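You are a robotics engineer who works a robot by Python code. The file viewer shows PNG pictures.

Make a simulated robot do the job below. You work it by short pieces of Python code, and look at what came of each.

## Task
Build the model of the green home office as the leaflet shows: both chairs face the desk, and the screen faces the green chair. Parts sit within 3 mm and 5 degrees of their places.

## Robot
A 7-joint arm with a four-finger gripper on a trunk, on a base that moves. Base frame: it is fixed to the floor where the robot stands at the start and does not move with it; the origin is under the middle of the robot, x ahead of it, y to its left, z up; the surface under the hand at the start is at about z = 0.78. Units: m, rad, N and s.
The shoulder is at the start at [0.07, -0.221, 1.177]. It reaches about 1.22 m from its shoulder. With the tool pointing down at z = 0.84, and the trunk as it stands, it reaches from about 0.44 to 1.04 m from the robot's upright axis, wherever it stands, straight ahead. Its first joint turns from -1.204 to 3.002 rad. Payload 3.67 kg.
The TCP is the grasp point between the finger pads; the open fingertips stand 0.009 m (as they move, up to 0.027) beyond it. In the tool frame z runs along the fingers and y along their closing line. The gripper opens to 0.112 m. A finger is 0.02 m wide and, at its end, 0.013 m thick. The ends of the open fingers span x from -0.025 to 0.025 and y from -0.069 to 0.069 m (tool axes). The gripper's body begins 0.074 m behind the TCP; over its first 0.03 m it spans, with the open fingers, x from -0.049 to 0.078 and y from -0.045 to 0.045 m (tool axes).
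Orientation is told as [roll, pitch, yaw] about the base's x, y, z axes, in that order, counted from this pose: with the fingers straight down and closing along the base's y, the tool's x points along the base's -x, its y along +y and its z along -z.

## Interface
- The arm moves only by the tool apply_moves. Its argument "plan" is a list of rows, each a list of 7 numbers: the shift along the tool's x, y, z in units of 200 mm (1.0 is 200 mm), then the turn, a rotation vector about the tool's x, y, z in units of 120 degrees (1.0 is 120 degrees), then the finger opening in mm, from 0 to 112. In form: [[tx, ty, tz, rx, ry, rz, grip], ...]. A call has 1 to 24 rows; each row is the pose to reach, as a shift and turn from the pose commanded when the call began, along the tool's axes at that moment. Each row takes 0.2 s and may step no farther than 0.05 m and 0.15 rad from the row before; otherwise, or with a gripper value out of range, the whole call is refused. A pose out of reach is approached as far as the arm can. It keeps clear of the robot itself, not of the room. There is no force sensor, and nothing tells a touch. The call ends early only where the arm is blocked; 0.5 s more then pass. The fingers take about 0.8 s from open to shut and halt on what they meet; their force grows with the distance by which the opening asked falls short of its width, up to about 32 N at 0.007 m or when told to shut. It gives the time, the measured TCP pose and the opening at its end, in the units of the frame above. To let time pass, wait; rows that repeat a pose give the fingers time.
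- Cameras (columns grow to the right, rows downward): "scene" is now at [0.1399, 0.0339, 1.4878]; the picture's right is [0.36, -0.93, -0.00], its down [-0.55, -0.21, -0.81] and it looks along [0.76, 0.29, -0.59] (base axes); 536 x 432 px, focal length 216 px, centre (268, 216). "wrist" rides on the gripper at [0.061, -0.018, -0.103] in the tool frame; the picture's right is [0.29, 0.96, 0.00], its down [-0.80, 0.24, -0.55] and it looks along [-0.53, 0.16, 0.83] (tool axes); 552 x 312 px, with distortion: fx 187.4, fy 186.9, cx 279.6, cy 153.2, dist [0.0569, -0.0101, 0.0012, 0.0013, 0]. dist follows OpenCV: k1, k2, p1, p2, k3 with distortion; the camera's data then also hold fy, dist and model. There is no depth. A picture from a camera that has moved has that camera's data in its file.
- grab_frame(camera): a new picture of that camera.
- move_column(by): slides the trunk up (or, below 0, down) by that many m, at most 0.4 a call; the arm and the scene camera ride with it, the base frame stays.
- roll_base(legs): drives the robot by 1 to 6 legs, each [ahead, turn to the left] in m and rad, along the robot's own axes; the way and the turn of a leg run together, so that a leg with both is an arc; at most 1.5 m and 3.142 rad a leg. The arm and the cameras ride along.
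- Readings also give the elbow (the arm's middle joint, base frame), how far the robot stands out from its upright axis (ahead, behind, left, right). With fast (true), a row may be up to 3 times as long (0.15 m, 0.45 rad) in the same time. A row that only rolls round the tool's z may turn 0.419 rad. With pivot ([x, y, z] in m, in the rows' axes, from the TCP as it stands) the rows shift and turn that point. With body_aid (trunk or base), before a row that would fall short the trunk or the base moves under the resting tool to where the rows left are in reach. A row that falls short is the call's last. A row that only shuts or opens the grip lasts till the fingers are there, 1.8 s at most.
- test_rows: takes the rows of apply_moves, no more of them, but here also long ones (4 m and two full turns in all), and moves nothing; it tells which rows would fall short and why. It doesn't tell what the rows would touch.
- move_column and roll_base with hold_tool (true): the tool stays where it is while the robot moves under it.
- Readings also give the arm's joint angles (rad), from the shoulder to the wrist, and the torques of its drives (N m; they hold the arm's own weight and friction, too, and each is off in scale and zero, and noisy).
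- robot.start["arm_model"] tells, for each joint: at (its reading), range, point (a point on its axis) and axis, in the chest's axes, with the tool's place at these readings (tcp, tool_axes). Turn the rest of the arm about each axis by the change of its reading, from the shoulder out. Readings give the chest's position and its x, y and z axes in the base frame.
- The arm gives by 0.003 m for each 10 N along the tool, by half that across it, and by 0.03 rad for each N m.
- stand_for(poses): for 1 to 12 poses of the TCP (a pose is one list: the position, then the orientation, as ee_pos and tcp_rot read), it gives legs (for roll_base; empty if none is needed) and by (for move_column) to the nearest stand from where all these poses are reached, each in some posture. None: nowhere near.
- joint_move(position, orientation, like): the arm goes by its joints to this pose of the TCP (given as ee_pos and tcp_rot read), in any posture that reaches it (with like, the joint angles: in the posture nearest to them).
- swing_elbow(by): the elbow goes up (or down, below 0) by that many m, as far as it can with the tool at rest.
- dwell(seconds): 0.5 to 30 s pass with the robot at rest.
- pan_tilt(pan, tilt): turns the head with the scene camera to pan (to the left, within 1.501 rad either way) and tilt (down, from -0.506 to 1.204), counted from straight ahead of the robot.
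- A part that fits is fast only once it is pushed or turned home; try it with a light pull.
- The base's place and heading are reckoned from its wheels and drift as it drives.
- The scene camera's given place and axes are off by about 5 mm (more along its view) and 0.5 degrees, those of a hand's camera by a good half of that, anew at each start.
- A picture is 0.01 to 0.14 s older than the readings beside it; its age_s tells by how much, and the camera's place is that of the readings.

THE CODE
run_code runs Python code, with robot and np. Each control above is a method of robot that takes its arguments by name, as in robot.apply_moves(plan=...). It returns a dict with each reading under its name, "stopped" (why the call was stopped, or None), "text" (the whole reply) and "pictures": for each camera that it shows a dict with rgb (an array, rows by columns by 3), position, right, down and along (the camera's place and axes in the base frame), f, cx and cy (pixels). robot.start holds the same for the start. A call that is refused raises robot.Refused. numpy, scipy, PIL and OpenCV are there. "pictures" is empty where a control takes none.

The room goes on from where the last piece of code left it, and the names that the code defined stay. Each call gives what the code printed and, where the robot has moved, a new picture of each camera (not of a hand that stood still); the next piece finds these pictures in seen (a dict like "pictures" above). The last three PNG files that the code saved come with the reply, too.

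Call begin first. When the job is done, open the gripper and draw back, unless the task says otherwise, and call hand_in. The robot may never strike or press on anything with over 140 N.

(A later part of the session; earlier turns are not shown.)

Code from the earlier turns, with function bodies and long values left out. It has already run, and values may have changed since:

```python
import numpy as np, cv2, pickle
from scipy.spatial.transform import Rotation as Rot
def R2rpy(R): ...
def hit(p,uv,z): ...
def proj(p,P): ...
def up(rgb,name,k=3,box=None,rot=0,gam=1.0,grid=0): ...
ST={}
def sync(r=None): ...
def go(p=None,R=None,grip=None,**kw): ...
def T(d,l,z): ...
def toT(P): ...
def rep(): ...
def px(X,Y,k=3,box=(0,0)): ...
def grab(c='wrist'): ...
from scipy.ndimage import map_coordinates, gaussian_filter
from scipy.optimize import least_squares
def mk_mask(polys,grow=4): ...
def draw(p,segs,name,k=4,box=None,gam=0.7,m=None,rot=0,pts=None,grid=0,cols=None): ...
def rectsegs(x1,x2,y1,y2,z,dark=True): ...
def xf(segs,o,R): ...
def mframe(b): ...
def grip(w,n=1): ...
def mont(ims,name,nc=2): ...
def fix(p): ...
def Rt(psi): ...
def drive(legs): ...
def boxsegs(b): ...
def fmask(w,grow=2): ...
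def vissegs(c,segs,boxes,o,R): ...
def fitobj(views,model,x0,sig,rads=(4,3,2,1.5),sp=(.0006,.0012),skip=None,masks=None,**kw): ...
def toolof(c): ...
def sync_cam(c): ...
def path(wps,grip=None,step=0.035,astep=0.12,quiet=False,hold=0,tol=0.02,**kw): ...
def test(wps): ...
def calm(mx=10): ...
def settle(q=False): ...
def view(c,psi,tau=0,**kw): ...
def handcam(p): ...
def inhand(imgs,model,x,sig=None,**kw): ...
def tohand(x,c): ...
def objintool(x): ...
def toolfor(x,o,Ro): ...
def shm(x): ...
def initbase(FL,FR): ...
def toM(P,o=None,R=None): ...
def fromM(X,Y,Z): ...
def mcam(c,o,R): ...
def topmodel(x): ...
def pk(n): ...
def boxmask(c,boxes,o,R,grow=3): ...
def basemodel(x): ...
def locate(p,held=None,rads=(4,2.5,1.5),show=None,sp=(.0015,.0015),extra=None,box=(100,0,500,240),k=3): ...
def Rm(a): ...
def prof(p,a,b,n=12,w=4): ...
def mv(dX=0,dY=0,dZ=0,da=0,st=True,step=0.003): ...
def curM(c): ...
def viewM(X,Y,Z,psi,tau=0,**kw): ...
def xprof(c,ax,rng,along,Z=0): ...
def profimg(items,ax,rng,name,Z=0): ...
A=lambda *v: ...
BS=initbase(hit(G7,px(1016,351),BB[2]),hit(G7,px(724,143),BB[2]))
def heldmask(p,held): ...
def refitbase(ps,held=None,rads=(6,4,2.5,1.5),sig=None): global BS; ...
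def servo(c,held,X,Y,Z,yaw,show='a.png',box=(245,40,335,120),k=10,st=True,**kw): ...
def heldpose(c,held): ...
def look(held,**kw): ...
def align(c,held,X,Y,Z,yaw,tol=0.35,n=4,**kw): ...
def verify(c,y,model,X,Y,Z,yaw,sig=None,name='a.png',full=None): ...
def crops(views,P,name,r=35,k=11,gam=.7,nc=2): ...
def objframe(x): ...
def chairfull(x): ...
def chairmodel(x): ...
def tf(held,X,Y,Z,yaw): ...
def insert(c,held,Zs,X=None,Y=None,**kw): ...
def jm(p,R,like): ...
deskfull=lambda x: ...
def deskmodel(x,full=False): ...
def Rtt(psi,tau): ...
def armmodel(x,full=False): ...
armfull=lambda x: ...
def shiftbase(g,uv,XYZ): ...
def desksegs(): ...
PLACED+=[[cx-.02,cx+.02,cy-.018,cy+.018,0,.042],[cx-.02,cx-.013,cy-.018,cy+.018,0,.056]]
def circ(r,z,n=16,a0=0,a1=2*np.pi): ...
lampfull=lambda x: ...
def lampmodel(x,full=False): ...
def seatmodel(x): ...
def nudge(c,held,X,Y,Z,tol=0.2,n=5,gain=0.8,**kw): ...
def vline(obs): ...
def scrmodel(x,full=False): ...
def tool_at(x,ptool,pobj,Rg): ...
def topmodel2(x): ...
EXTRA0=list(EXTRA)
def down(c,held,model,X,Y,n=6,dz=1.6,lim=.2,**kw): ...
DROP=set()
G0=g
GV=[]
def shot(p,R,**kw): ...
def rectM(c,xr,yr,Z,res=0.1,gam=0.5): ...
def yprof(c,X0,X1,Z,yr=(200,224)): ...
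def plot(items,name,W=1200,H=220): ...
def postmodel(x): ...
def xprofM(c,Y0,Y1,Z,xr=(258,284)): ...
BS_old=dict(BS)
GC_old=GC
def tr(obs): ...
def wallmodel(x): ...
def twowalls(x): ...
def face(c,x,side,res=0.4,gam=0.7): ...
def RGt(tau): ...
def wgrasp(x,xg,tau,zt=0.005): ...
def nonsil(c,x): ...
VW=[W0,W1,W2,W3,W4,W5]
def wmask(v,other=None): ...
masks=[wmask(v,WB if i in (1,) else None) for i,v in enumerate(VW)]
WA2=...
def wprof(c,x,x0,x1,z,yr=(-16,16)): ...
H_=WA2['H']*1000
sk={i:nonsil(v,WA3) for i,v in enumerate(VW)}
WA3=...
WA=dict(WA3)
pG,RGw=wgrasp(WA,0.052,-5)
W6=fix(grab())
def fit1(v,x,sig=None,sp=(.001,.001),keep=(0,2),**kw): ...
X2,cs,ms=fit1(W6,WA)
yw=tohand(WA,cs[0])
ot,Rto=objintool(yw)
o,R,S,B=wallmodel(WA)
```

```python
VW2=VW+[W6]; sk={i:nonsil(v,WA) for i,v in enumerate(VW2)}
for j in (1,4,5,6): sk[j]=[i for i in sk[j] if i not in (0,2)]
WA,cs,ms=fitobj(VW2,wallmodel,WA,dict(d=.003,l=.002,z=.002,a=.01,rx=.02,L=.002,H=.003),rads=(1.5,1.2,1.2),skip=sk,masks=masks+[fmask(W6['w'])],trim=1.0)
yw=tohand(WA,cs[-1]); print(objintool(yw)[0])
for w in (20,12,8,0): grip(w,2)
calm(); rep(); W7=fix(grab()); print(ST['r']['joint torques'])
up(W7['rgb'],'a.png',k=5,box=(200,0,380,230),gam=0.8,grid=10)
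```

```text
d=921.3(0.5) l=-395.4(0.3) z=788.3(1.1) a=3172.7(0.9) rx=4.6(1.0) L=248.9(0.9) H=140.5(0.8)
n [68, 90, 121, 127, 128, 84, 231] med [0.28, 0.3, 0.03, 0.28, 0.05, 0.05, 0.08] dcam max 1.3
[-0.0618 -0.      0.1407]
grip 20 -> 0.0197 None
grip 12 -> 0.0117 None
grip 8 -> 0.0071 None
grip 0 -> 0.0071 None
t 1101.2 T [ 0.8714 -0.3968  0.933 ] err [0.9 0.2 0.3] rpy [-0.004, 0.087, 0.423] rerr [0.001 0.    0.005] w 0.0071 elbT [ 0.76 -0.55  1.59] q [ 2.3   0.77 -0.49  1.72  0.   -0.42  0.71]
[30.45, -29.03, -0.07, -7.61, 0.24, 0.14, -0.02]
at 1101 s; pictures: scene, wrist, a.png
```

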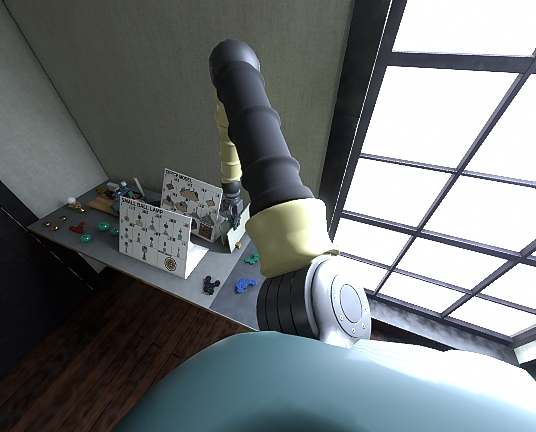

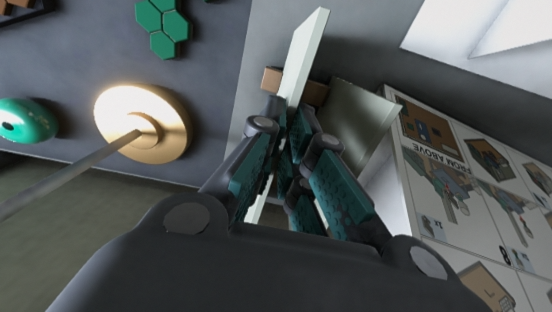

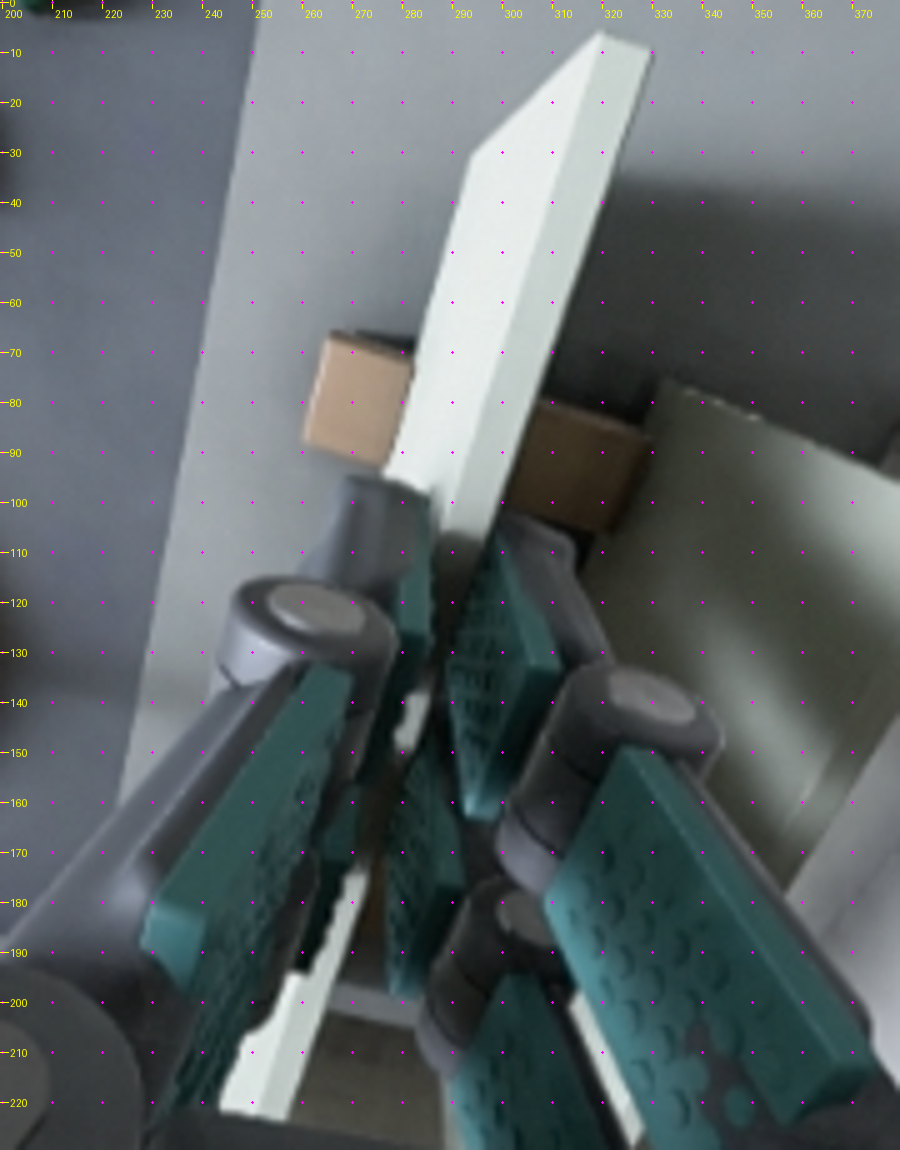

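```python
SIGW=dict(d=.002,l=.002,z=.0005,a=.01,rx=.01,ry=.01)
MCL=mk_mask([np.array([(262,93),(287,96),(290,104),(316,105),(346,140),(420,230),(420,312),(150,312),(170,200),(240,118)])],2)
def inwall(imgs,yv,sig=SIGW,rads=(3,2,1.5,1.2),keep=(0,1,2)):
    hs=[handcam(p) for p in imgs]; sk={i:[j for j in nonsil(h,yv) if j not in keep] for i,h in enumerate(hs)}
    return fitobj(hs,wallmodel,yv,sig,rads=rads,sp=(1e-6,1e-6),skip=sk,masks=[MCL]*len(hs),trim=1.0)
y7,cs,ms=inwall([W7],yw)
go(ST['cp']+[0,0,0.008],step=0.002); calm(); W8=fix(grab()); print(ST['r']['joint torques'])
y8,cs,ms=inwall([W8],y7)
go(ST['cp']+[0,0,0.03],step=0.006); calm(); W9=fix(grab()); print(ST['r']['joint torques'])
y9,cs,ms=inwall([W9],y7)
o,R,S,B=wallmodel(y9); draw(cs[0],vissegs(cs[0],S,B,o,R),'a.png',8,(255,0,345,110),0.8,m=ms[0],grid=10)
```

```text
d=61.5(0.4) l=0.6(0.3) z=-140.9(0.5) a=3146.2(2.5) rx=-3.3(1.1) ry=83.0(3.4)
n [149] med [0.11] dcam max 0.0
t 1102.9 T [ 0.8715 -0.3968  0.9424] err [1.  0.1 1.7] rpy [-0.004, 0.089, 0.423] rerr [-0.     0.002  0.005] w 0.0071 elbT [ 0.75 -0.55  1.6 ] q [ 2.32  0.76 -0.51  1.72  0.   -0.43  0.71]
[30.2, -28.99, 1.08, -7.4, 0.13, 0.21, 0.16]
d=61.5(0.4) l=0.9(0.3) z=-141.1(0.5) a=3147.8(2.4) rx=-3.6(1.1) ry=83.3(3.3)
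n [149] med [0.12] dcam max 0.0
t 1106.6 T [ 0.8702 -0.3963  0.9719] err [-0.3  0.7  1.2] rpy [-0.003, 0.089, 0.424] rerr [0.001 0.002 0.006] w 0.0071 elbT [ 0.75 -0.56  1.62] q [ 2.38  0.74 -0.54  1.75 -0.02 -0.46  0.73]
[30.06, -30.23, 1.25, -8.66, 0.36, 0.28, -0.05]
d=61.7(0.4) l=0.6(0.2) z=-141.2(0.5) a=3146.5(2.3) rx=-2.9(1.1) ry=85.9(3.3)
n [150] med [0.14] dcam max 0.0
at 1108 s; pictures: scene, wrist, a.png
```

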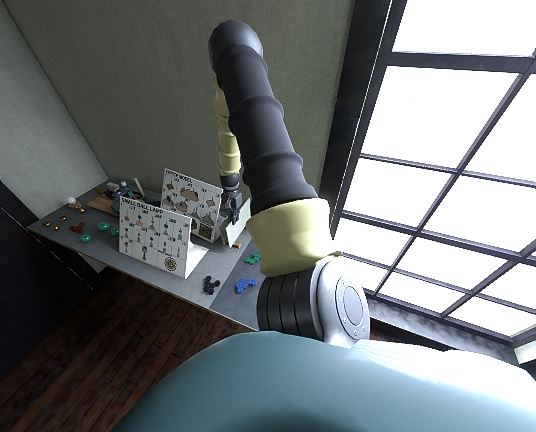

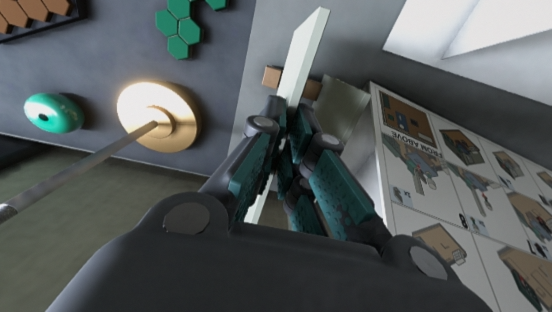

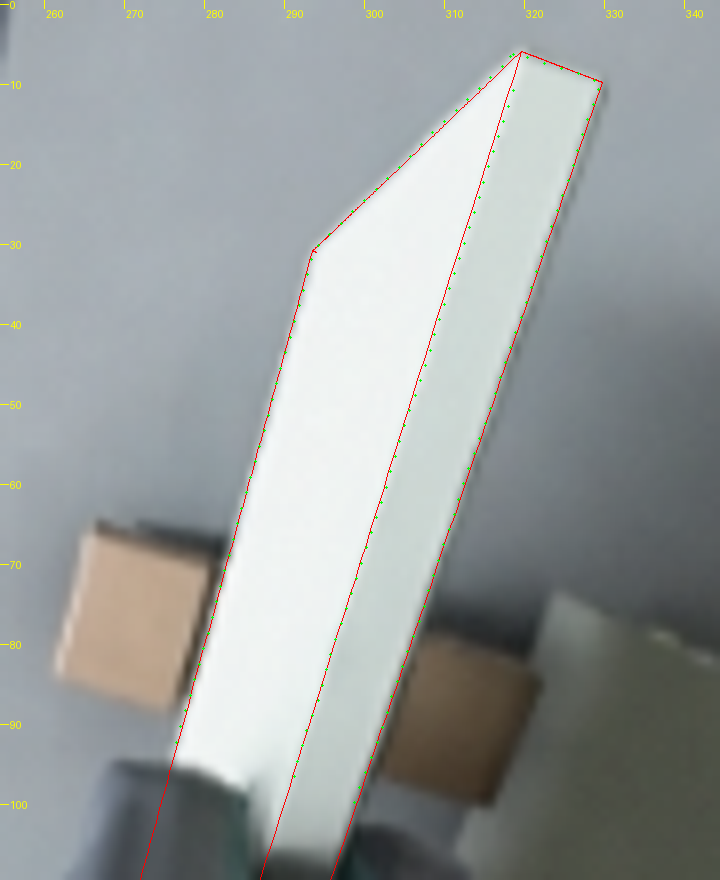

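```python
p0=toT(ST['cp'])
test([(T(0.85,p0[1],1.10),ST['cR']),(T(0.77,p0[1],1.27),ST['cR'])])
path([(T(0.85,p0[1],1.10),None),(T(0.77,p0[1],1.27),None)],step=0.02); calm(); assert ST['w']>0.006
W10=fix(grab())
MCL=mk_mask([np.array([(262,93),(287,96),(290,104),(316,105),(346,140),(420,230),(420,312),(150,312),(170,200),(240,118)])],2)
MCL&=~mk_mask([np.array([(270,177),(274,177),(260,220),(253,220)])],0)
y10,cs,ms=inwall([W10],y9)
o,R,S,B=wallmodel(y10); draw(cs[0],vissegs(cs[0],S,B,o,R),'a.png',5,(230,0,345,230),0.8,m=ms[0],grid=10)
```

```text
every row is in reach
t 1114.4 T [ 0.7704 -0.3978  1.2698] err [ 0.4 -0.9 -0.2] rpy [-0.004, 0.089, 0.421] rerr [-0.     0.002  0.003] w 0.0071 elbT [ 0.58 -0.67  1.83] q [ 2.82  0.33 -0.68  1.96  0.04 -0.78  0.82]
d=61.6(0.4) l=0.2(0.1) z=-141.7(0.5) a=3142.4(1.0) rx=-3.9(1.0) ry=84.1(3.3)
n [173] med [0.16] dcam max 0.0
at 1116 s; pictures: scene, wrist, a.png
```

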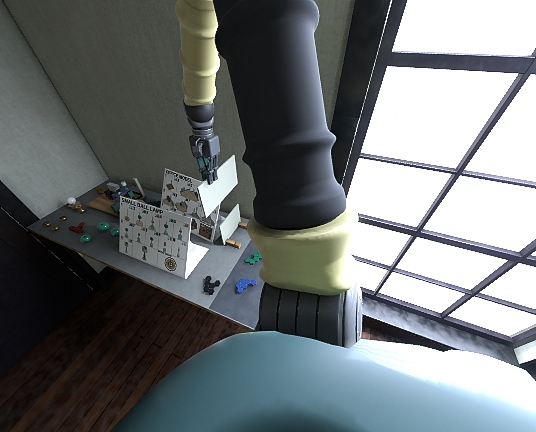

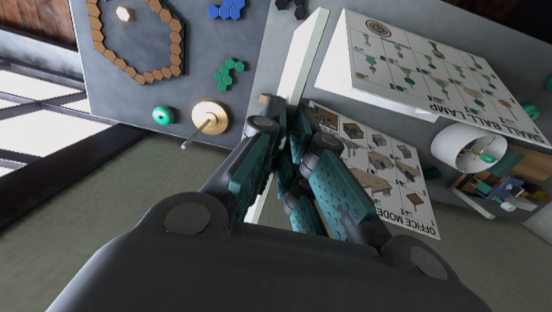

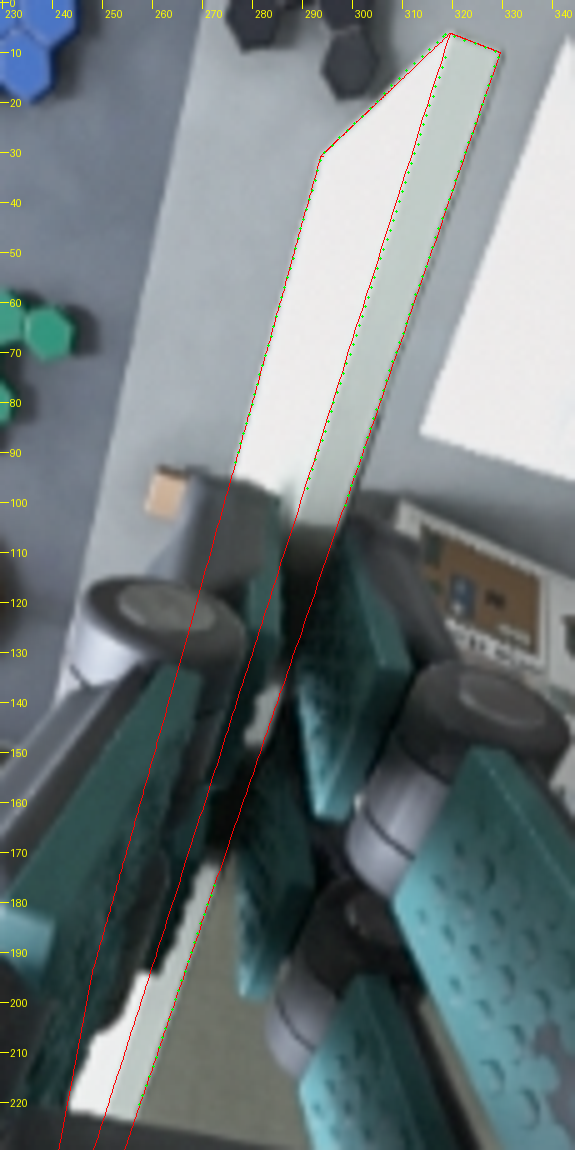

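```python
drive([[0.78,0]]); calm(); sync(); assert ST['w']>0.006
W11=fix(grab()); y11,cs,ms=inwall([W11],y9)
g=W11; draw(g,vissegs(g,*[basemodel(BS)[i] for i in (2,3,0,1)]),'a.png',3,None,0.8,grid=20)
```

```text
stopped None robotT [ 0.1356 -0.1721  0.    ] 1.65
t 1120.4 T [0.7053 0.3856 1.2703] err [0. 0. 0.] rpy [-0.003, 0.086, 0.444] rerr [0. 0. 0.] w 0.0071 elbT [0.52 0.11 1.82] q [ 2.82  0.33 -0.68  1.97  0.04 -0.78  0.82]
d=61.3(0.4) l=-0.1(0.1) z=-141.6(0.5) a=3139.5(1.0) rx=-3.9(0.9) ry=83.0(3.2)
n [173] med [0.11] dcam max 0.0
at 1122 s; pictures: scene, wrist, a.png
```

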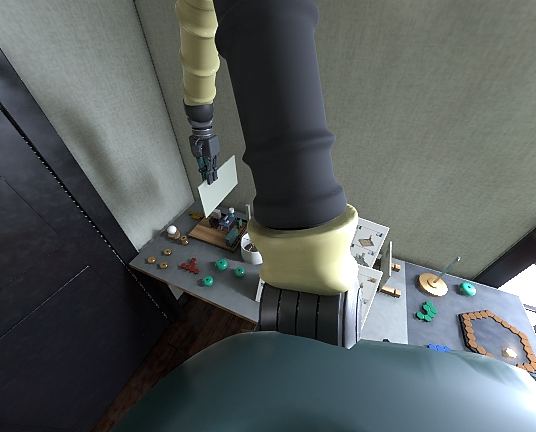

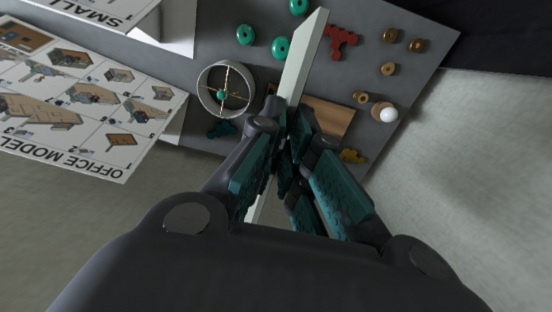

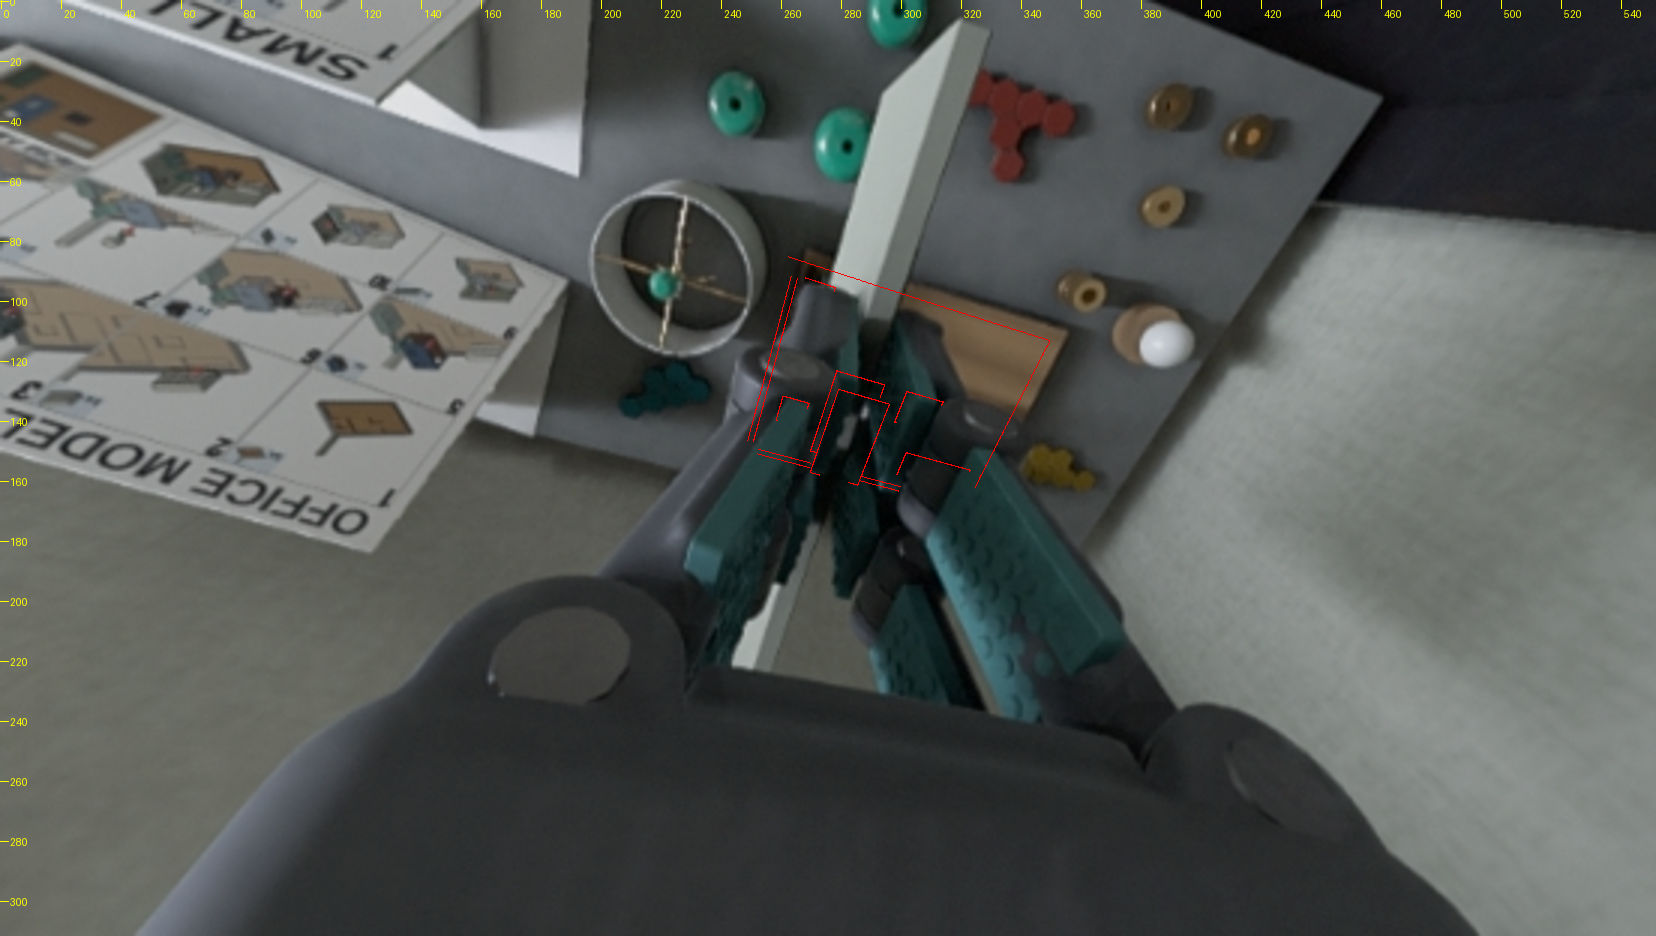

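```python
shiftbase(W11,px(1068,329),(0,0,0)); print(toT(hit(W11,px(806,250),BS['z'])-fromM(0.2805,0,0)))
YW=dict(y11); held=(wallmodel,YW)
pH,RH=tf(held,0.130,0.13,0.20,0); print(toT(pH),R2rpy(RH))
p1=T(0.75,0.45,1.20)
test([(p1,ST['cR']),(p1+T(0.03,0,0),RH),(pH,RH),tf(held,0.130,0.21,0.17,0),tf(held,0.135,0.21,-0.008,0)])
path([(p1,None),(p1+T(0.03,0,0),RH),(pH,RH)],astep=0.1,step=0.025); calm(); assert ST['w']>0.006
W12=fix(grab()); y12,cs,ms=inwall([W12],y11)
g=W12; draw(g,vissegs(g,*[basemodel(BS)[i] for i in (2,3,0,1)]),'a.png',4,(150,0,450,220),0.7,grid=20)
```

```text
shift [-0.0168  0.0112  0.    ]
[0.0052 0.0021 0.    ]
[0.8601 0.4789 1.1505] [-0.0038  0.083   1.9998]
every row is in reach
t 1132.1 T [0.8588 0.4788 1.1512] err [-1.4 -0.1  0.7] rpy [0.001, 0.08, 1.997] rerr [ 0.001  0.006 -0.003] w 0.0071 elbT [0.71 0.15 1.67] q [ 2.64  0.79 -0.4   1.53 -0.58 -0.92 -0.36]
d=60.2(0.4) l=0.5(0.2) z=-141.1(0.5) a=3143.9(1.1) rx=-5.0(1.1) ry=75.5(3.9)
n [176] med [0.25] dcam max 0.0
at 1134 s; pictures: scene, wrist, a.png
```

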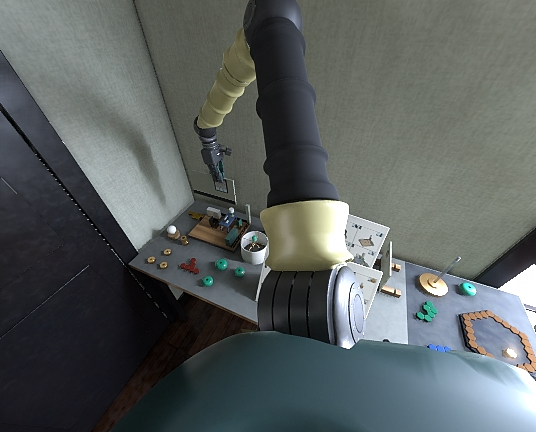

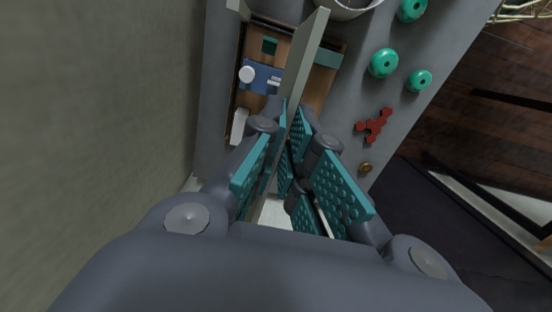

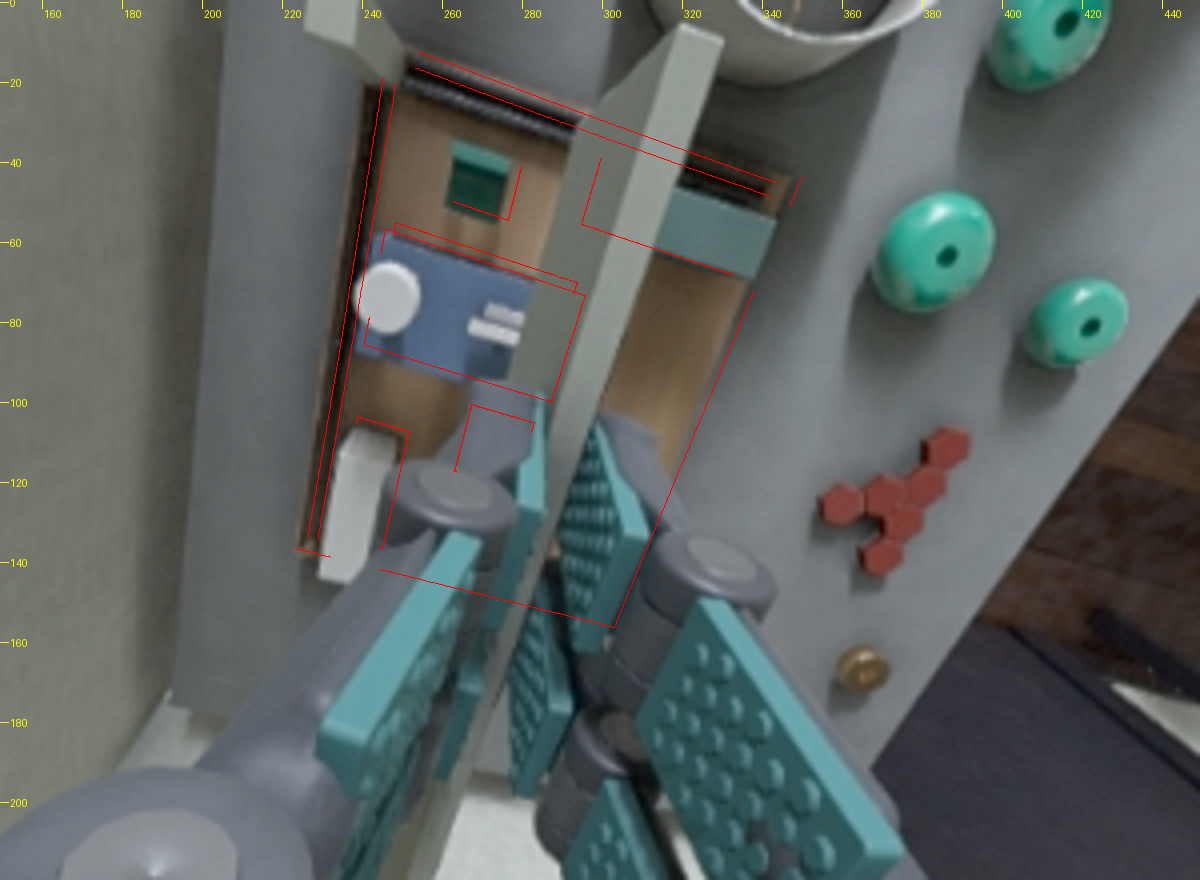

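```python
def sg(a,b,pol=0): return (np.array(a)/1000,np.array(b)/1000,0 if np.ndim(pol)==0 else np.array(pol)/1000)
EXTRA=[sg((267.8,15,8.3),(267.8,198,8.3),(270.6,106,8.3)),sg((273.4,15,8.3),(273.4,198,8.3),(270.6,106,8.3)),
 sg((130,207.8,8.3),(258,207.8,8.3),(194,210.5,8.3)),sg((130,213.3,8.3),(258,213.3,8.3),(194,210.5,8.3)),
 sg((12,216.7,0),(258,216.7,0),(135,214,0)),sg((5,220.3,0),(258,220.3,0)),sg((280.3,5,0),(280.3,200,0))]+EXTRA0[4:8]
PLACED[4]=[.008,.260,.2135,.2163,0,.0083]; PLACED[3]=[.008,.260,.2045,.2076,0,.0083]; PLACED[1]=[.2645,.2676,.01,.2,0,.0083]; PLACED[2]=[.2736,.2767,.01,.2,0,.0083]
def heldmask(p,held):
    m=fmask(p['w']).copy()
    if held:
        o,R,S,B=held[0](held[1]); m|=boxmask(handcam(p),B,o,R,grow=HG)
        if p['w']<0.012: m|=MCL
    return m
HG=2
def locate(p,held=None,rads=(4,2.5,1.5),show=None,sp=(.0015,.0015),extra=None,box=(100,0,500,240),k=3,gam=0.7):
    m=heldmask(p,held)
    if extra is not None: m|=extra
    x,cs,ms=fitobj([p],basemodel,BS,{},rads=rads,sp=sp,masks=[m]); c=cs[0]
    if held:
        tp,tR=toolof(c); ot,Rto=objintool(held[1]); o,R=mframe([BS[k_] for k_ in 'dlza'])
        print('held part in model: mm',np.round(toM(tp+tR@ot)*1000,2),'ypr',np.round(Rot.from_matrix(R.T@tR@Rto).as_euler('ZYX'),4))
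        if 'L' in held[1]:
            x=held[1]; print('   corners near-bot, far-bot, near-top',[np.round(toM(tp+tR@(ot+Rto@np.array(q)))*1000,1) for q in((x['L']/2,0,0),(-x['L']/2,0,0),(x['L']/2,0,x['H']))])
    if show:
        o,R,S,B=basemodel(BS); sg_=vissegs(c,S,B,o,R); cols=[(255,0,0)]*len(sg_)
        if held:
            o,R,S,B=held[0](held[1]); M=tR@Rt(0).T; s2=vissegs(c,S,B,tp+M@o,M@R); sg_+=s2; cols+=[(0,200,255)]*len(s2)
        draw(c,sg_,show,k,box,gam=gam,m=ms[0],cols=cols,grid=20)
    return c
shiftbase(W12,(150+362/4-0.5,85/4-0.5),(0.2600,0.2203,0))
cs,ms=refitbase([W12,W11],held,rads=(3,2.5,1.5),sig=dict(d=.004,l=.004,z=.0005,a=.02)); print(BS)
c=locate(W12,held,show='a.png',box=(150,0,450,220),k=4)
```

```text
shift [0.004  0.0056 0.    ]
d=724.8(0.7) l=655.2(0.7) z=804.0(0.5) a=47.4(2.0)
n [246, 41] med [0.3, 0.05] dcam max 0.8
{'d': np.float64(0.7248018474844174), 'l': np.float64(0.6551638915300313), 'z': np.float64(0.8040175932143666), 'a': np.float64(0.047364747436335834)}

n [252] med [0.29] dcam max 2.6
held part in model: mm [131.56 128.7  203.61] ypr [-0.0129  0.0031 -0.0053]
   corners near-bot, far-bot, near-top [array([256. , 127.1, 203.2]), array([  7.1, 130.3, 204. ]), array([256.5, 127.8, 343.7])]
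at 1134 s; pictures: a.png
```

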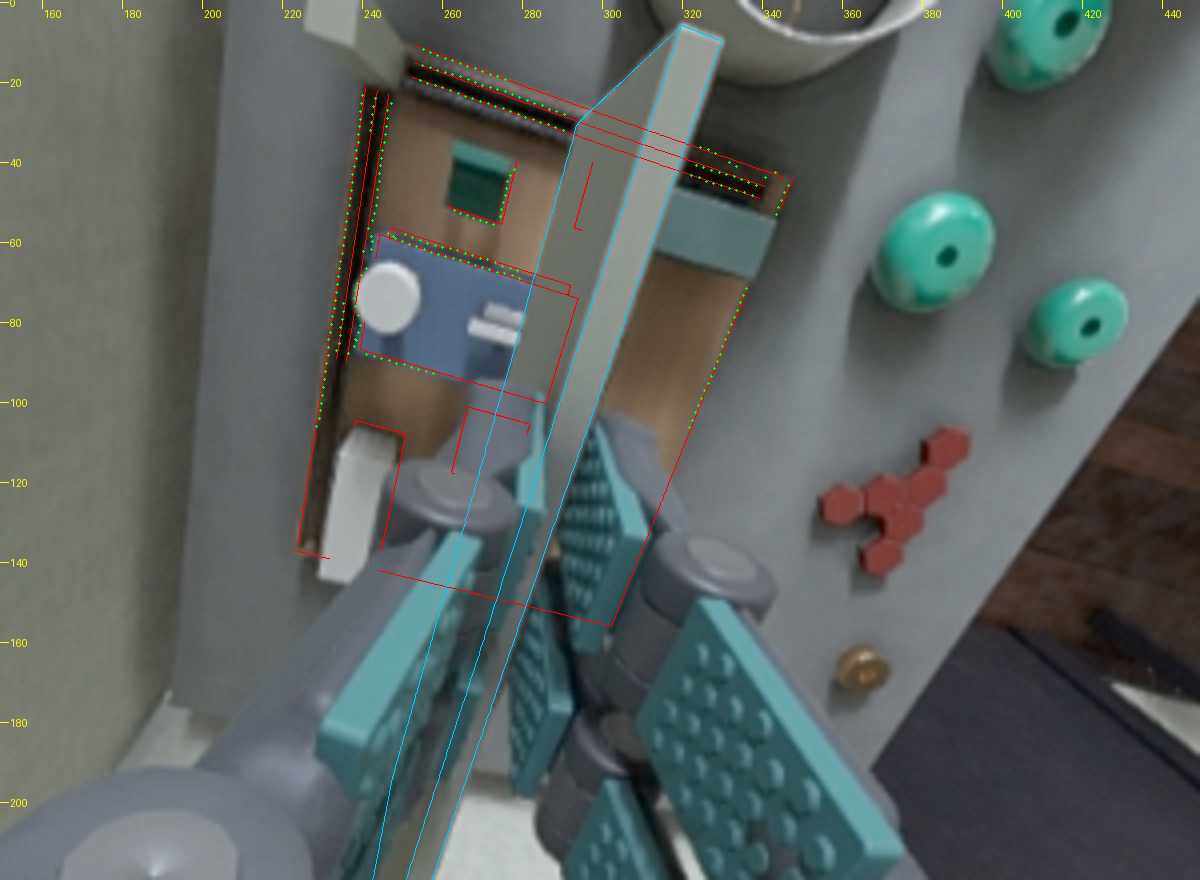

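```python
def base_from_pts(obs):
    def r(z):
        o,R=mframe([z[0],z[1],BS['z'],z[2]]); return np.concatenate([proj(g,o+R@(np.array(P)/1000))-np.array(uv) for g,uv,P in obs])
    f=least_squares(r,[BS['d'],BS['l'],BS['a']]); BS['d'],BS['l'],BS['a']=f.x; print(f.x,np.round(f.fun,2))
q=lambda X,Y:(150+X/4-.5,Y/4-.5)
base_from_pts([(W12,q(369,231),(201.7,196,51.7)),(W12,q(319,579),(16,197.7,52.5)),(W12,q(753,279),(230,14.3,53.5)),(W12,q(777,219),(259.5,14.3,53.5)),(W12,q(386,298),(182.6,181.2,101.5))])
cs,ms=refitbase([W12],held,rads=(1.5,1.2),sig=dict(d=.002,l=.002,z=.0005,a=.01)); print(BS)
c=locate(W12,held,rads=(1.5,1.2),show='a.png',box=(200,0,370,160),k=7)
```

```text
[0.7252 0.6533 0.0584] [ 0.91  0.86 -0.82 -0.65 -0.1   0.66  0.65 -1.27 -0.76  0.38]
d=723.7(0.9) l=654.2(0.8) z=803.7(0.5) a=50.7(2.3)
n [245] med [0.26] dcam max 0.9
{'d': np.float64(0.7237048470198242), 'l': np.float64(0.6542232900943639), 'z': np.float64(0.8036609091820911), 'a': np.float64(0.05071093237850309)}

n [267] med [0.25] dcam max 2.3
held part in model: mm [131.46 128.76 203.59] ypr [-0.0157  0.003  -0.0056]
   corners near-bot, far-bot, near-top [array([255.9, 126.8, 203.2]), array([  7. , 130.7, 204. ]), array([256.3, 127.6, 343.7])]
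at 1134 s; pictures: a.png
```

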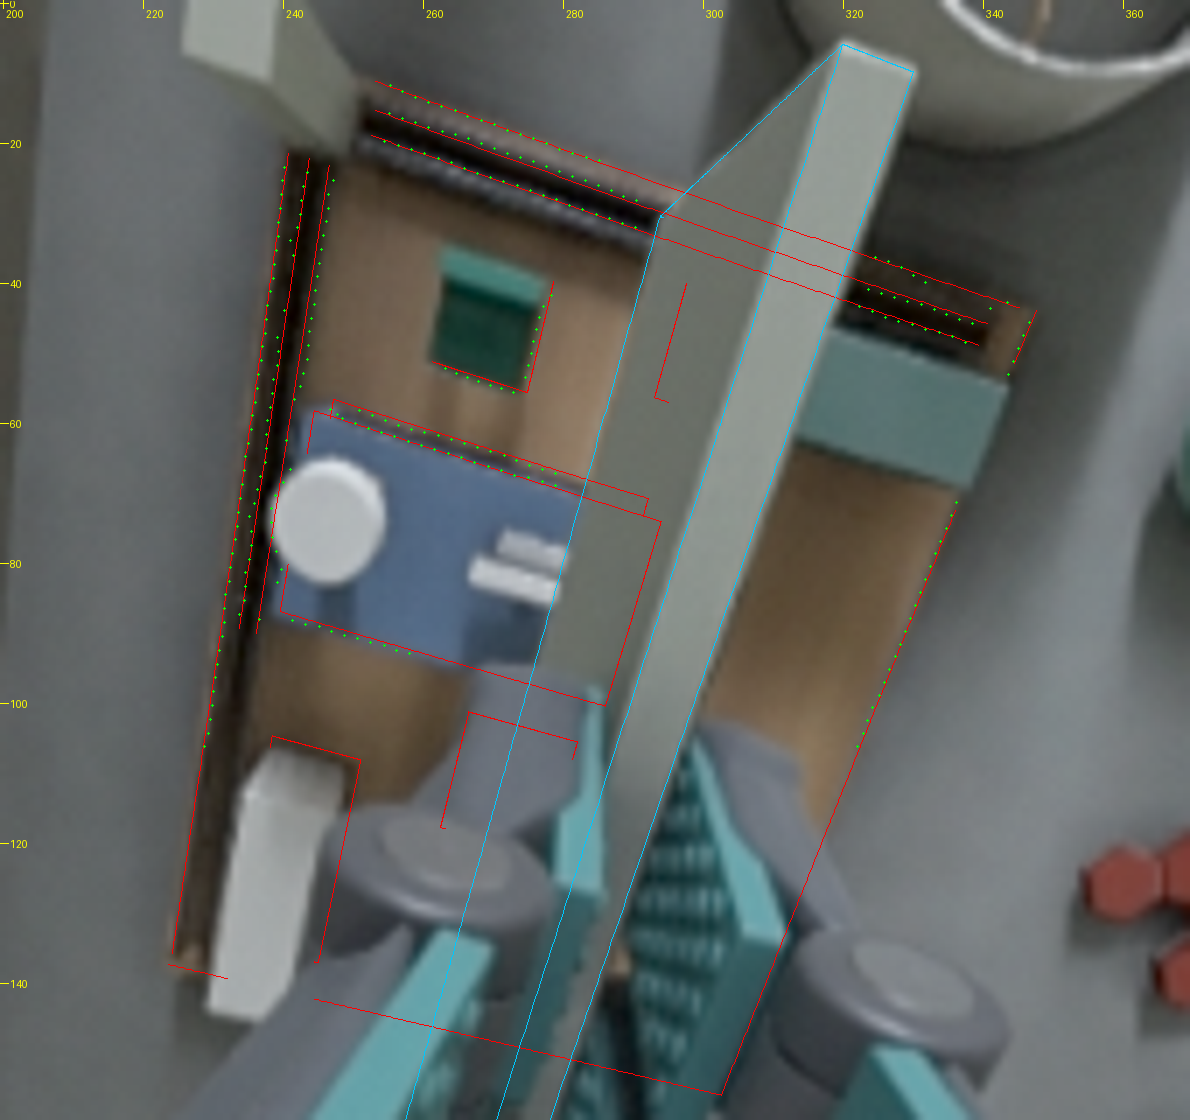

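```python
def lmk(x):
    S=[]
    for n in ('s','k','r','c'): S+=rectsegs(x[n+'x1'],x[n+'x2'],x[n+'y1'],x[n+'y2'],x[n+'z'],dark=False)
    S+=xf(circ(x['lr'],x['lz'],12),np.array([x['lx'],x['ly'],0]),np.eye(3))
    S+=[s for s in boxsegs([x['px1'],x['px2'],x['py1'],x['py2'],0.015,x['pz']]) if max(s[0][2],s[1][2])>0.05]
    S+=[sg((0,3,0),(0,217,0)),sg((3,0,0),(277,0,0))]
    Bx=[[x[n+'x1']+.001,x[n+'x2']-.001,x[n+'y1']+.001,x[n+'y2']-.001,z0,x[n+'z']-.001] for n,z0 in (('s',0),('k',.044),('r',0),('c',.03))]
    Bx+=[[x['px1']+.0005,x['px2']-.0005,x['py1']+.0005,x['py2']-.0005,0,x['pz']-.0005],[.169,.196,.168,.195,.082,.0995],[.173,.183,.11,.146,.06,.083]]
    return S,Bx
GRV=[sg((267.8,15,8.3),(267.8,198,8.3),(270.6,106,8.3)),sg((273.4,15,8.3),(273.4,198,8.3),(270.6,106,8.3)),
 sg((110,207.8,8.3),(258,207.8,8.3),(184,210.5,8.3)),sg((110,213.3,8.3),(258,213.3,8.3),(184,210.5,8.3))]
def lmodel(x):
    o,R=mframe([BS_old[k] for k in 'dlza']); S,Bx=lmk(x); return o,R,S+GRV,Bx+PLACED[1:5]
L0=dict(sx1=.2303,sx2=.2592,sy1=.0145,sy2=.102,sz=.0535,kx1=.1478,kx2=.2015,ky1=.0964,ky2=.196,kz=.0517,rx1=.016,rx2=.0955,ry1=.168,ry2=.1977,rz=.0525,
        cx1=.243,cx2=.249,cy1=.1415,cy2=.17,cz=.062,lx=.1826,ly=.1812,lr=.0125,lz=.1015,px1=.2607,px2=.278,py1=.201,py2=.218,pz=.138)
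OV=[G0]+GV
LK,cs,ms=fitobj(GC_old,lmodel,L0,{k:.0015 for k in L0},rads=(2,1.5,1.2),sp=(.0005,.001),trim=1.5)
o,R,S,B=lmodel(LK)
mont([draw(cs[i],vissegs(cs[i],S,B,o,R),None,5,bx,0.7,m=ms[i]) for i,bx in ((1,(230,0,410,190)),(4,(240,0,420,130)))],'a.png',2)
for c_ in cs: print(np.round(R.T@(c_['position']-o)*1000,1))
```

```text
sx1=232.3(0.1) sx2=258.4(0.1) sy1=15.7(0.1) sy2=101.0(0.2) sz=53.1(0.3) kx1=147.4(0.1) kx2=203.8(0.1) ky1=96.2(0.1) ky2=196.5(0.1) kz=51.3(0.2) rx1=15.9(0.2) rx2=94.2(0.3) ry1=170.1(0.1) ry2=196.0(0.1) rz=52.1(0.3) cx1=242.0(0.1) cx2=248.6(0.2) cy1=141.7(0.2) cy2=168.4(0.3) cz=61.8(0.4) lx=182.3(0.2) ly=181.0(0.2) lr=12.3(0.1) lz=102.2(0.5) px1=260.9(0.1) px2=277.8(0.1) py1=200.3(0.3) py2=216.2(0.3) pz=138.2(0.6)
n [459, 570, 373, 274, 477, 559, 433] med [0.2, 0.17, 0.05, 0.04, 0.13, 0.12, 0.15] dcam max 1.5
[313.9 119.  348.6]
[253.9 210.  305.9]
[143.5 211.9 207.8]
[ 53.5 214.  203.6]
[272.9 138.9 306.8]
[273.   47.8 237.2]
[273.9 -16.2 226.8]
at 1134 s; pictures: a.png
```

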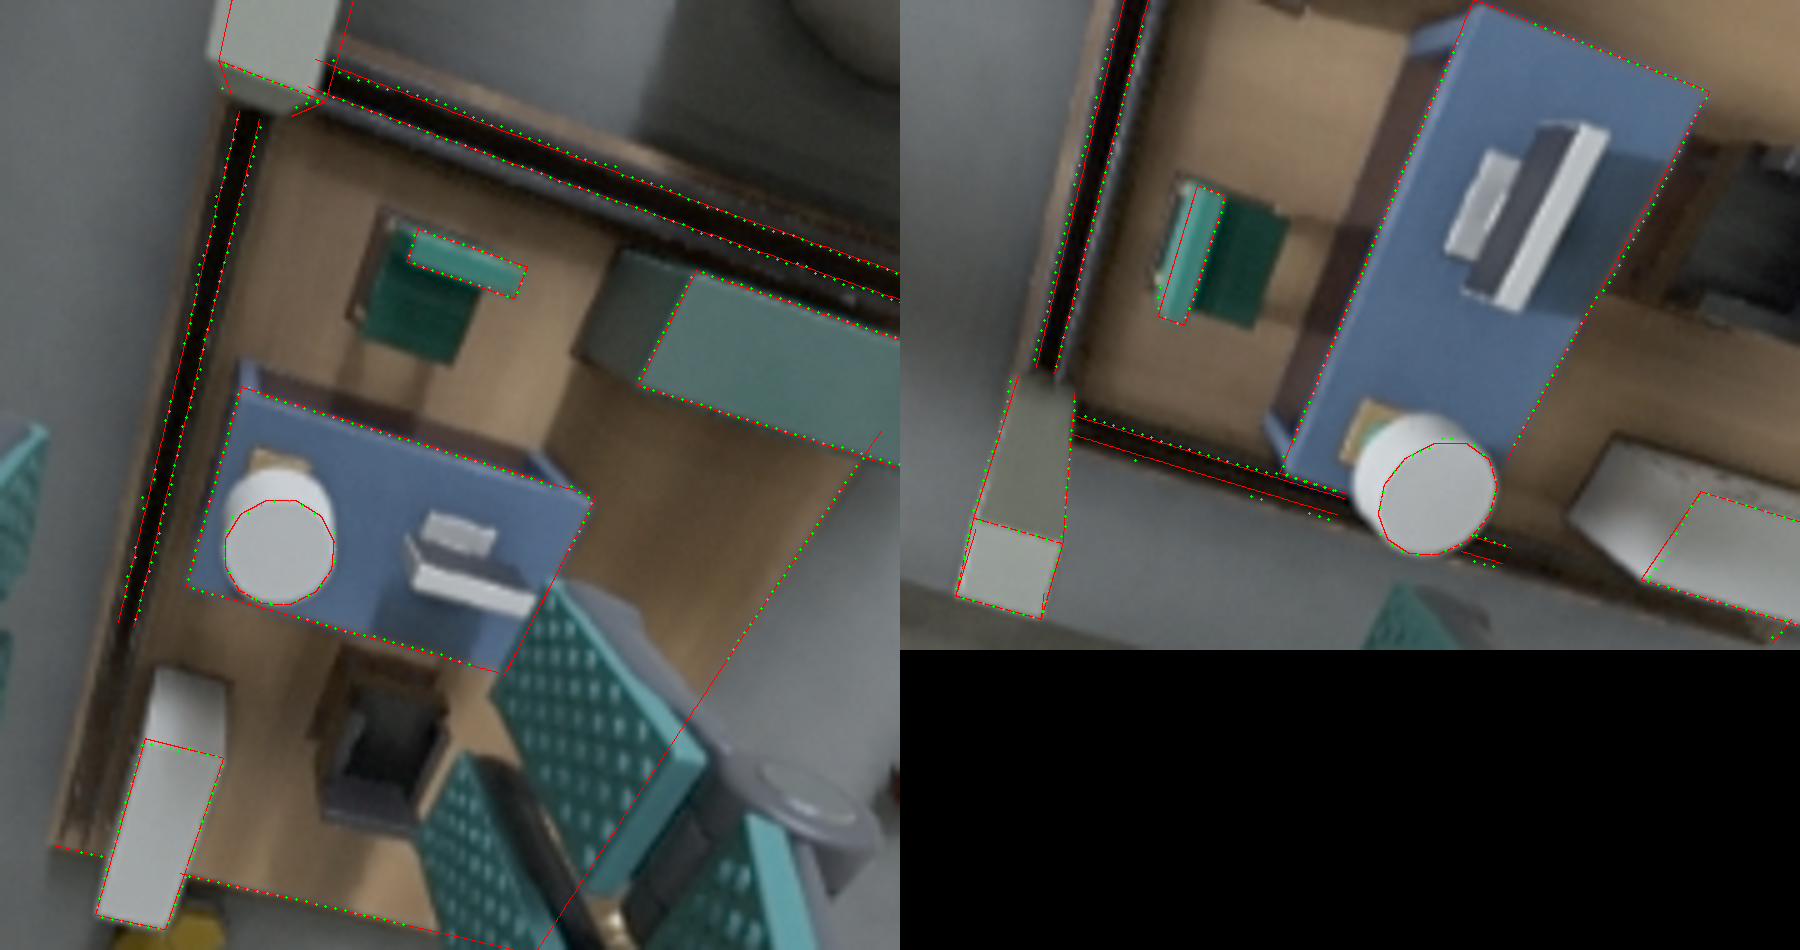

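```python
L1=dict(LK); L1.update(pz=.1335,py1=.202,py2=.2185)
LK,cs,ms=fitobj(cs,lmodel,L1,{k:.0015 for k in L0},rads=(1.5,1.2,1.2),sp=(.0003,.0006),trim=1.5)
GC_old=cs
USEG=False
def basemodel(x):
    o,R=mframe([x[k] for k in 'dlza']); S,Bx=lmk(LK); return o,R,[None if i in DROP else s for i,s in enumerate(S+(GRV if USEG else GRV[:2]))],Bx+PLACED[1:5]+WALLS
WALLS=[]; DROP=set()
base_from_pts([(W12,q(369,231),(203.8,196.5,51.3)),(W12,q(319,579),(16,196,52.1)),(W12,q(753,279),(232.3,15.7,53.1)),(W12,q(777,219),(258.4,15.7,53.1)),(W12,q(386,298),(182.3,181,102.2))])
cs,ms=refitbase([W12],held,rads=(2.5,1.5,1.2),sig=dict(d=.003,l=.003,z=.0005,a=.01)); print(BS)
c=locate(W12,held,rads=(1.5,1.2),show='a.png',box=(200,0,370,160),k=7)
```

```text
sx1=232.3(0.1) sx2=258.3(0.1) sy1=15.7(0.1) sy2=100.9(0.2) sz=53.1(0.3) kx1=147.4(0.1) kx2=203.9(0.1) ky1=96.2(0.1) ky2=196.4(0.1) kz=51.2(0.2) rx1=15.9(0.2) rx2=94.2(0.3) ry1=170.1(0.1) ry2=196.0(0.1) rz=52.2(0.3) cx1=241.9(0.1) cx2=248.5(0.2) cy1=141.8(0.2) cy2=168.3(0.3) cz=61.7(0.4) lx=182.4(0.2) ly=181.0(0.2) lr=12.3(0.1) lz=102.3(0.5) px1=260.7(0.1) px2=277.2(0.1) py1=201.7(0.1) py2=218.0(0.2) pz=134.6(0.4)
n [452, 581, 373, 274, 465, 558, 433] med [0.23, 0.18, 0.05, 0.04, 0.12, 0.12, 0.15] dcam max 0.6
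[0.7255 0.6543 0.0544] [ 1.15 -0.27 -0.14 -0.58 -0.27 -0.24 -0.29 -0.17 -0.47  0.86]
d=725.8(0.9) l=655.1(0.8) z=803.9(0.4) a=50.2(1.7)
n [196] med [0.18] dcam max 0.6
{'d': np.float64(0.7257758067788519), 'l': np.float64(0.655075641259029), 'z': np.float64(0.8038908260212884), 'a': np.float64(0.050173591839600726)}

n [196] med [0.18] dcam max 0.6
held part in model: mm [131.94 127.01 199.32] ypr [-0.0151  0.0041 -0.0053]
   corners near-bot, far-bot, near-top [array([256.4, 125.1, 198.8]), array([  7.5, 128.9, 199.8]), array([257. , 125.9, 339.3])]
at 1134 s; pictures: a.png
```

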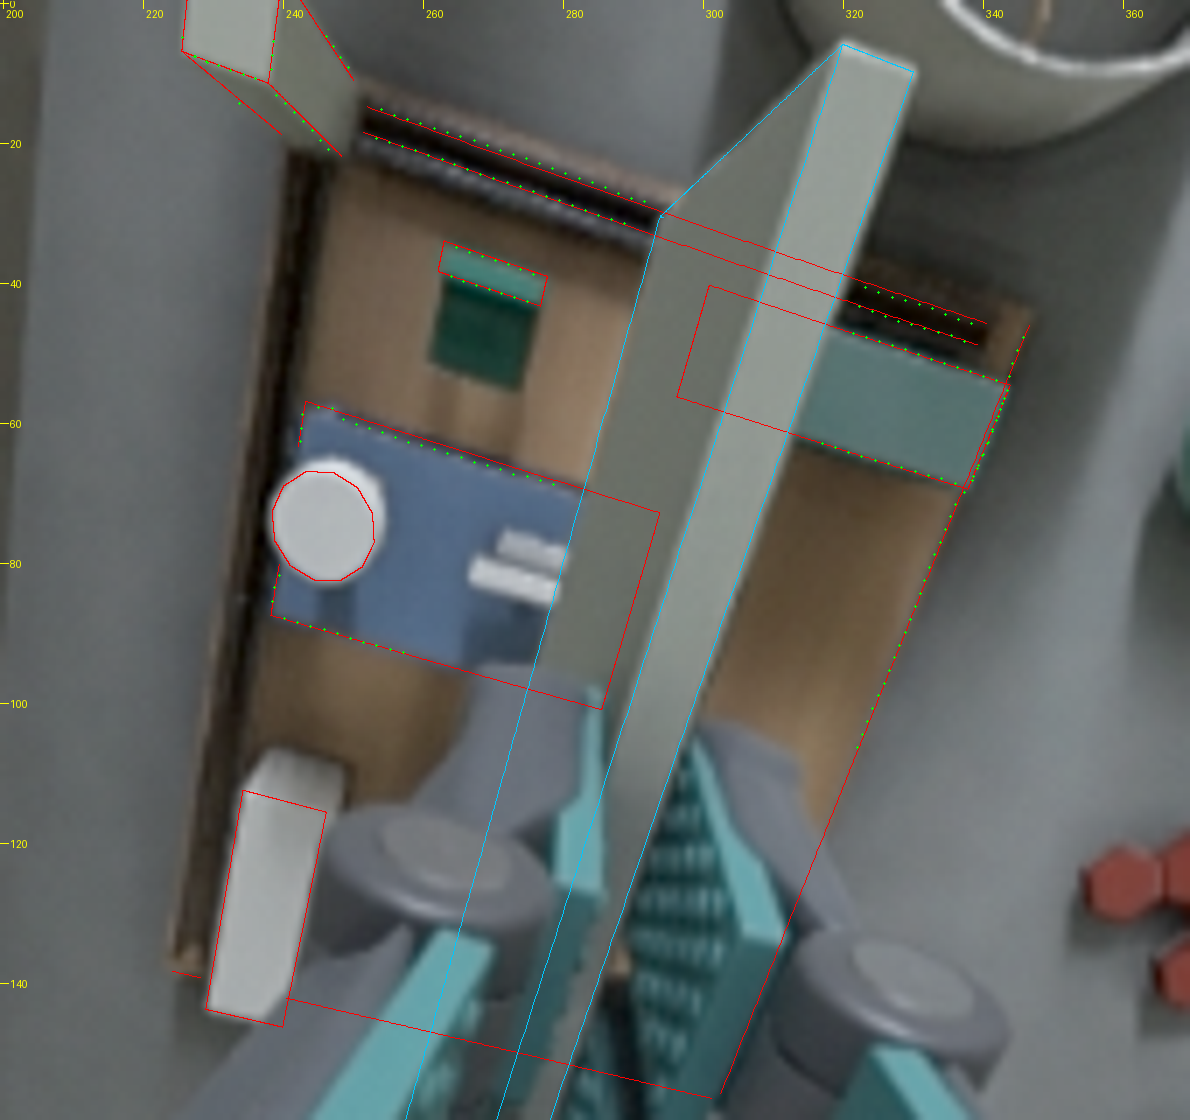

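```python
MCL=mk_mask([np.array([(266,93),(287,96),(290,103),(315,105),(323,129),(345,139),(385,195),(420,235),(440,250),(500,312),(45,312),(128,228),(163,200),(196,189),(243,134),(245,115),(261,110)])],3)
MCL&=~mk_mask([np.array([(270,177),(274,177),(260,220),(253,220)])],0)
def heldmask(p,held):
    m=(MCL if p['w']<0.012 else fmask(p['w'])).copy()
    if held:
        o,R,S,B=held[0](held[1]); m|=boxmask(handcam(p),B,o,R,grow=HG)
    return m
YW,cs,ms=inwall([W9,W10,W11],y11); held=(wallmodel,YW)
KW=dict(box=(230,0,370,130),k=7,rads=(2.5,1.5,1.2))
c=locate(W12,held,rads=(1.5,1.2))
sync_cam(c); go(*tf(held,0.128,0.2105,0.155,0),step=0.02,quiet=True); calm(); rep(); c=look(held,**KW); W13=ST['img']; assert ST['w']>0.006
```

```text
d=61.4(0.2) l=0.2(0.1) z=-142.6(0.4) a=3141.6(0.6) rx=-2.9(0.6) ry=84.3(2.0)
n [168, 167, 168] med [0.16, 0.21, 0.09] dcam max 0.0

n [221] med [0.16] dcam max 0.7
held part in model: mm [131.95 126.64 198.47] ypr [-0.0128  0.0055 -0.0043]
   corners near-bot, far-bot, near-top [array([256.4, 125. , 197.8]), array([  7.5, 128.2, 199.1]), array([257.2, 125.6, 338.3])]
resync mm [ 1.   0.8 -1.1] [ 0.0017  0.0065 -0.004 ]
t 1141.8 T [0.9414 0.4893 1.1081] err [-3.3  0.6  1.9] rpy [-0.005, 0.086, 2.01] rerr [-0.001 -0.003  0.001] w 0.0071 elbT [0.74 0.16 1.62] q [ 2.53  0.87 -0.37  1.36 -0.58 -0.95 -0.45]

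n [234] med [0.13] dcam max 0.3
held part in model: mm [126.89 207.43 156.6 ] ypr [ 0.0014 -0.0017  0.0026]
   corners near-bot, far-bot, near-top [array([251.3, 207.6, 156.8]), array([  2.4, 207.2, 156.4]), array([251.1, 207.2, 297.3])]
at 1142 s; pictures: scene, wrist, a.png
```

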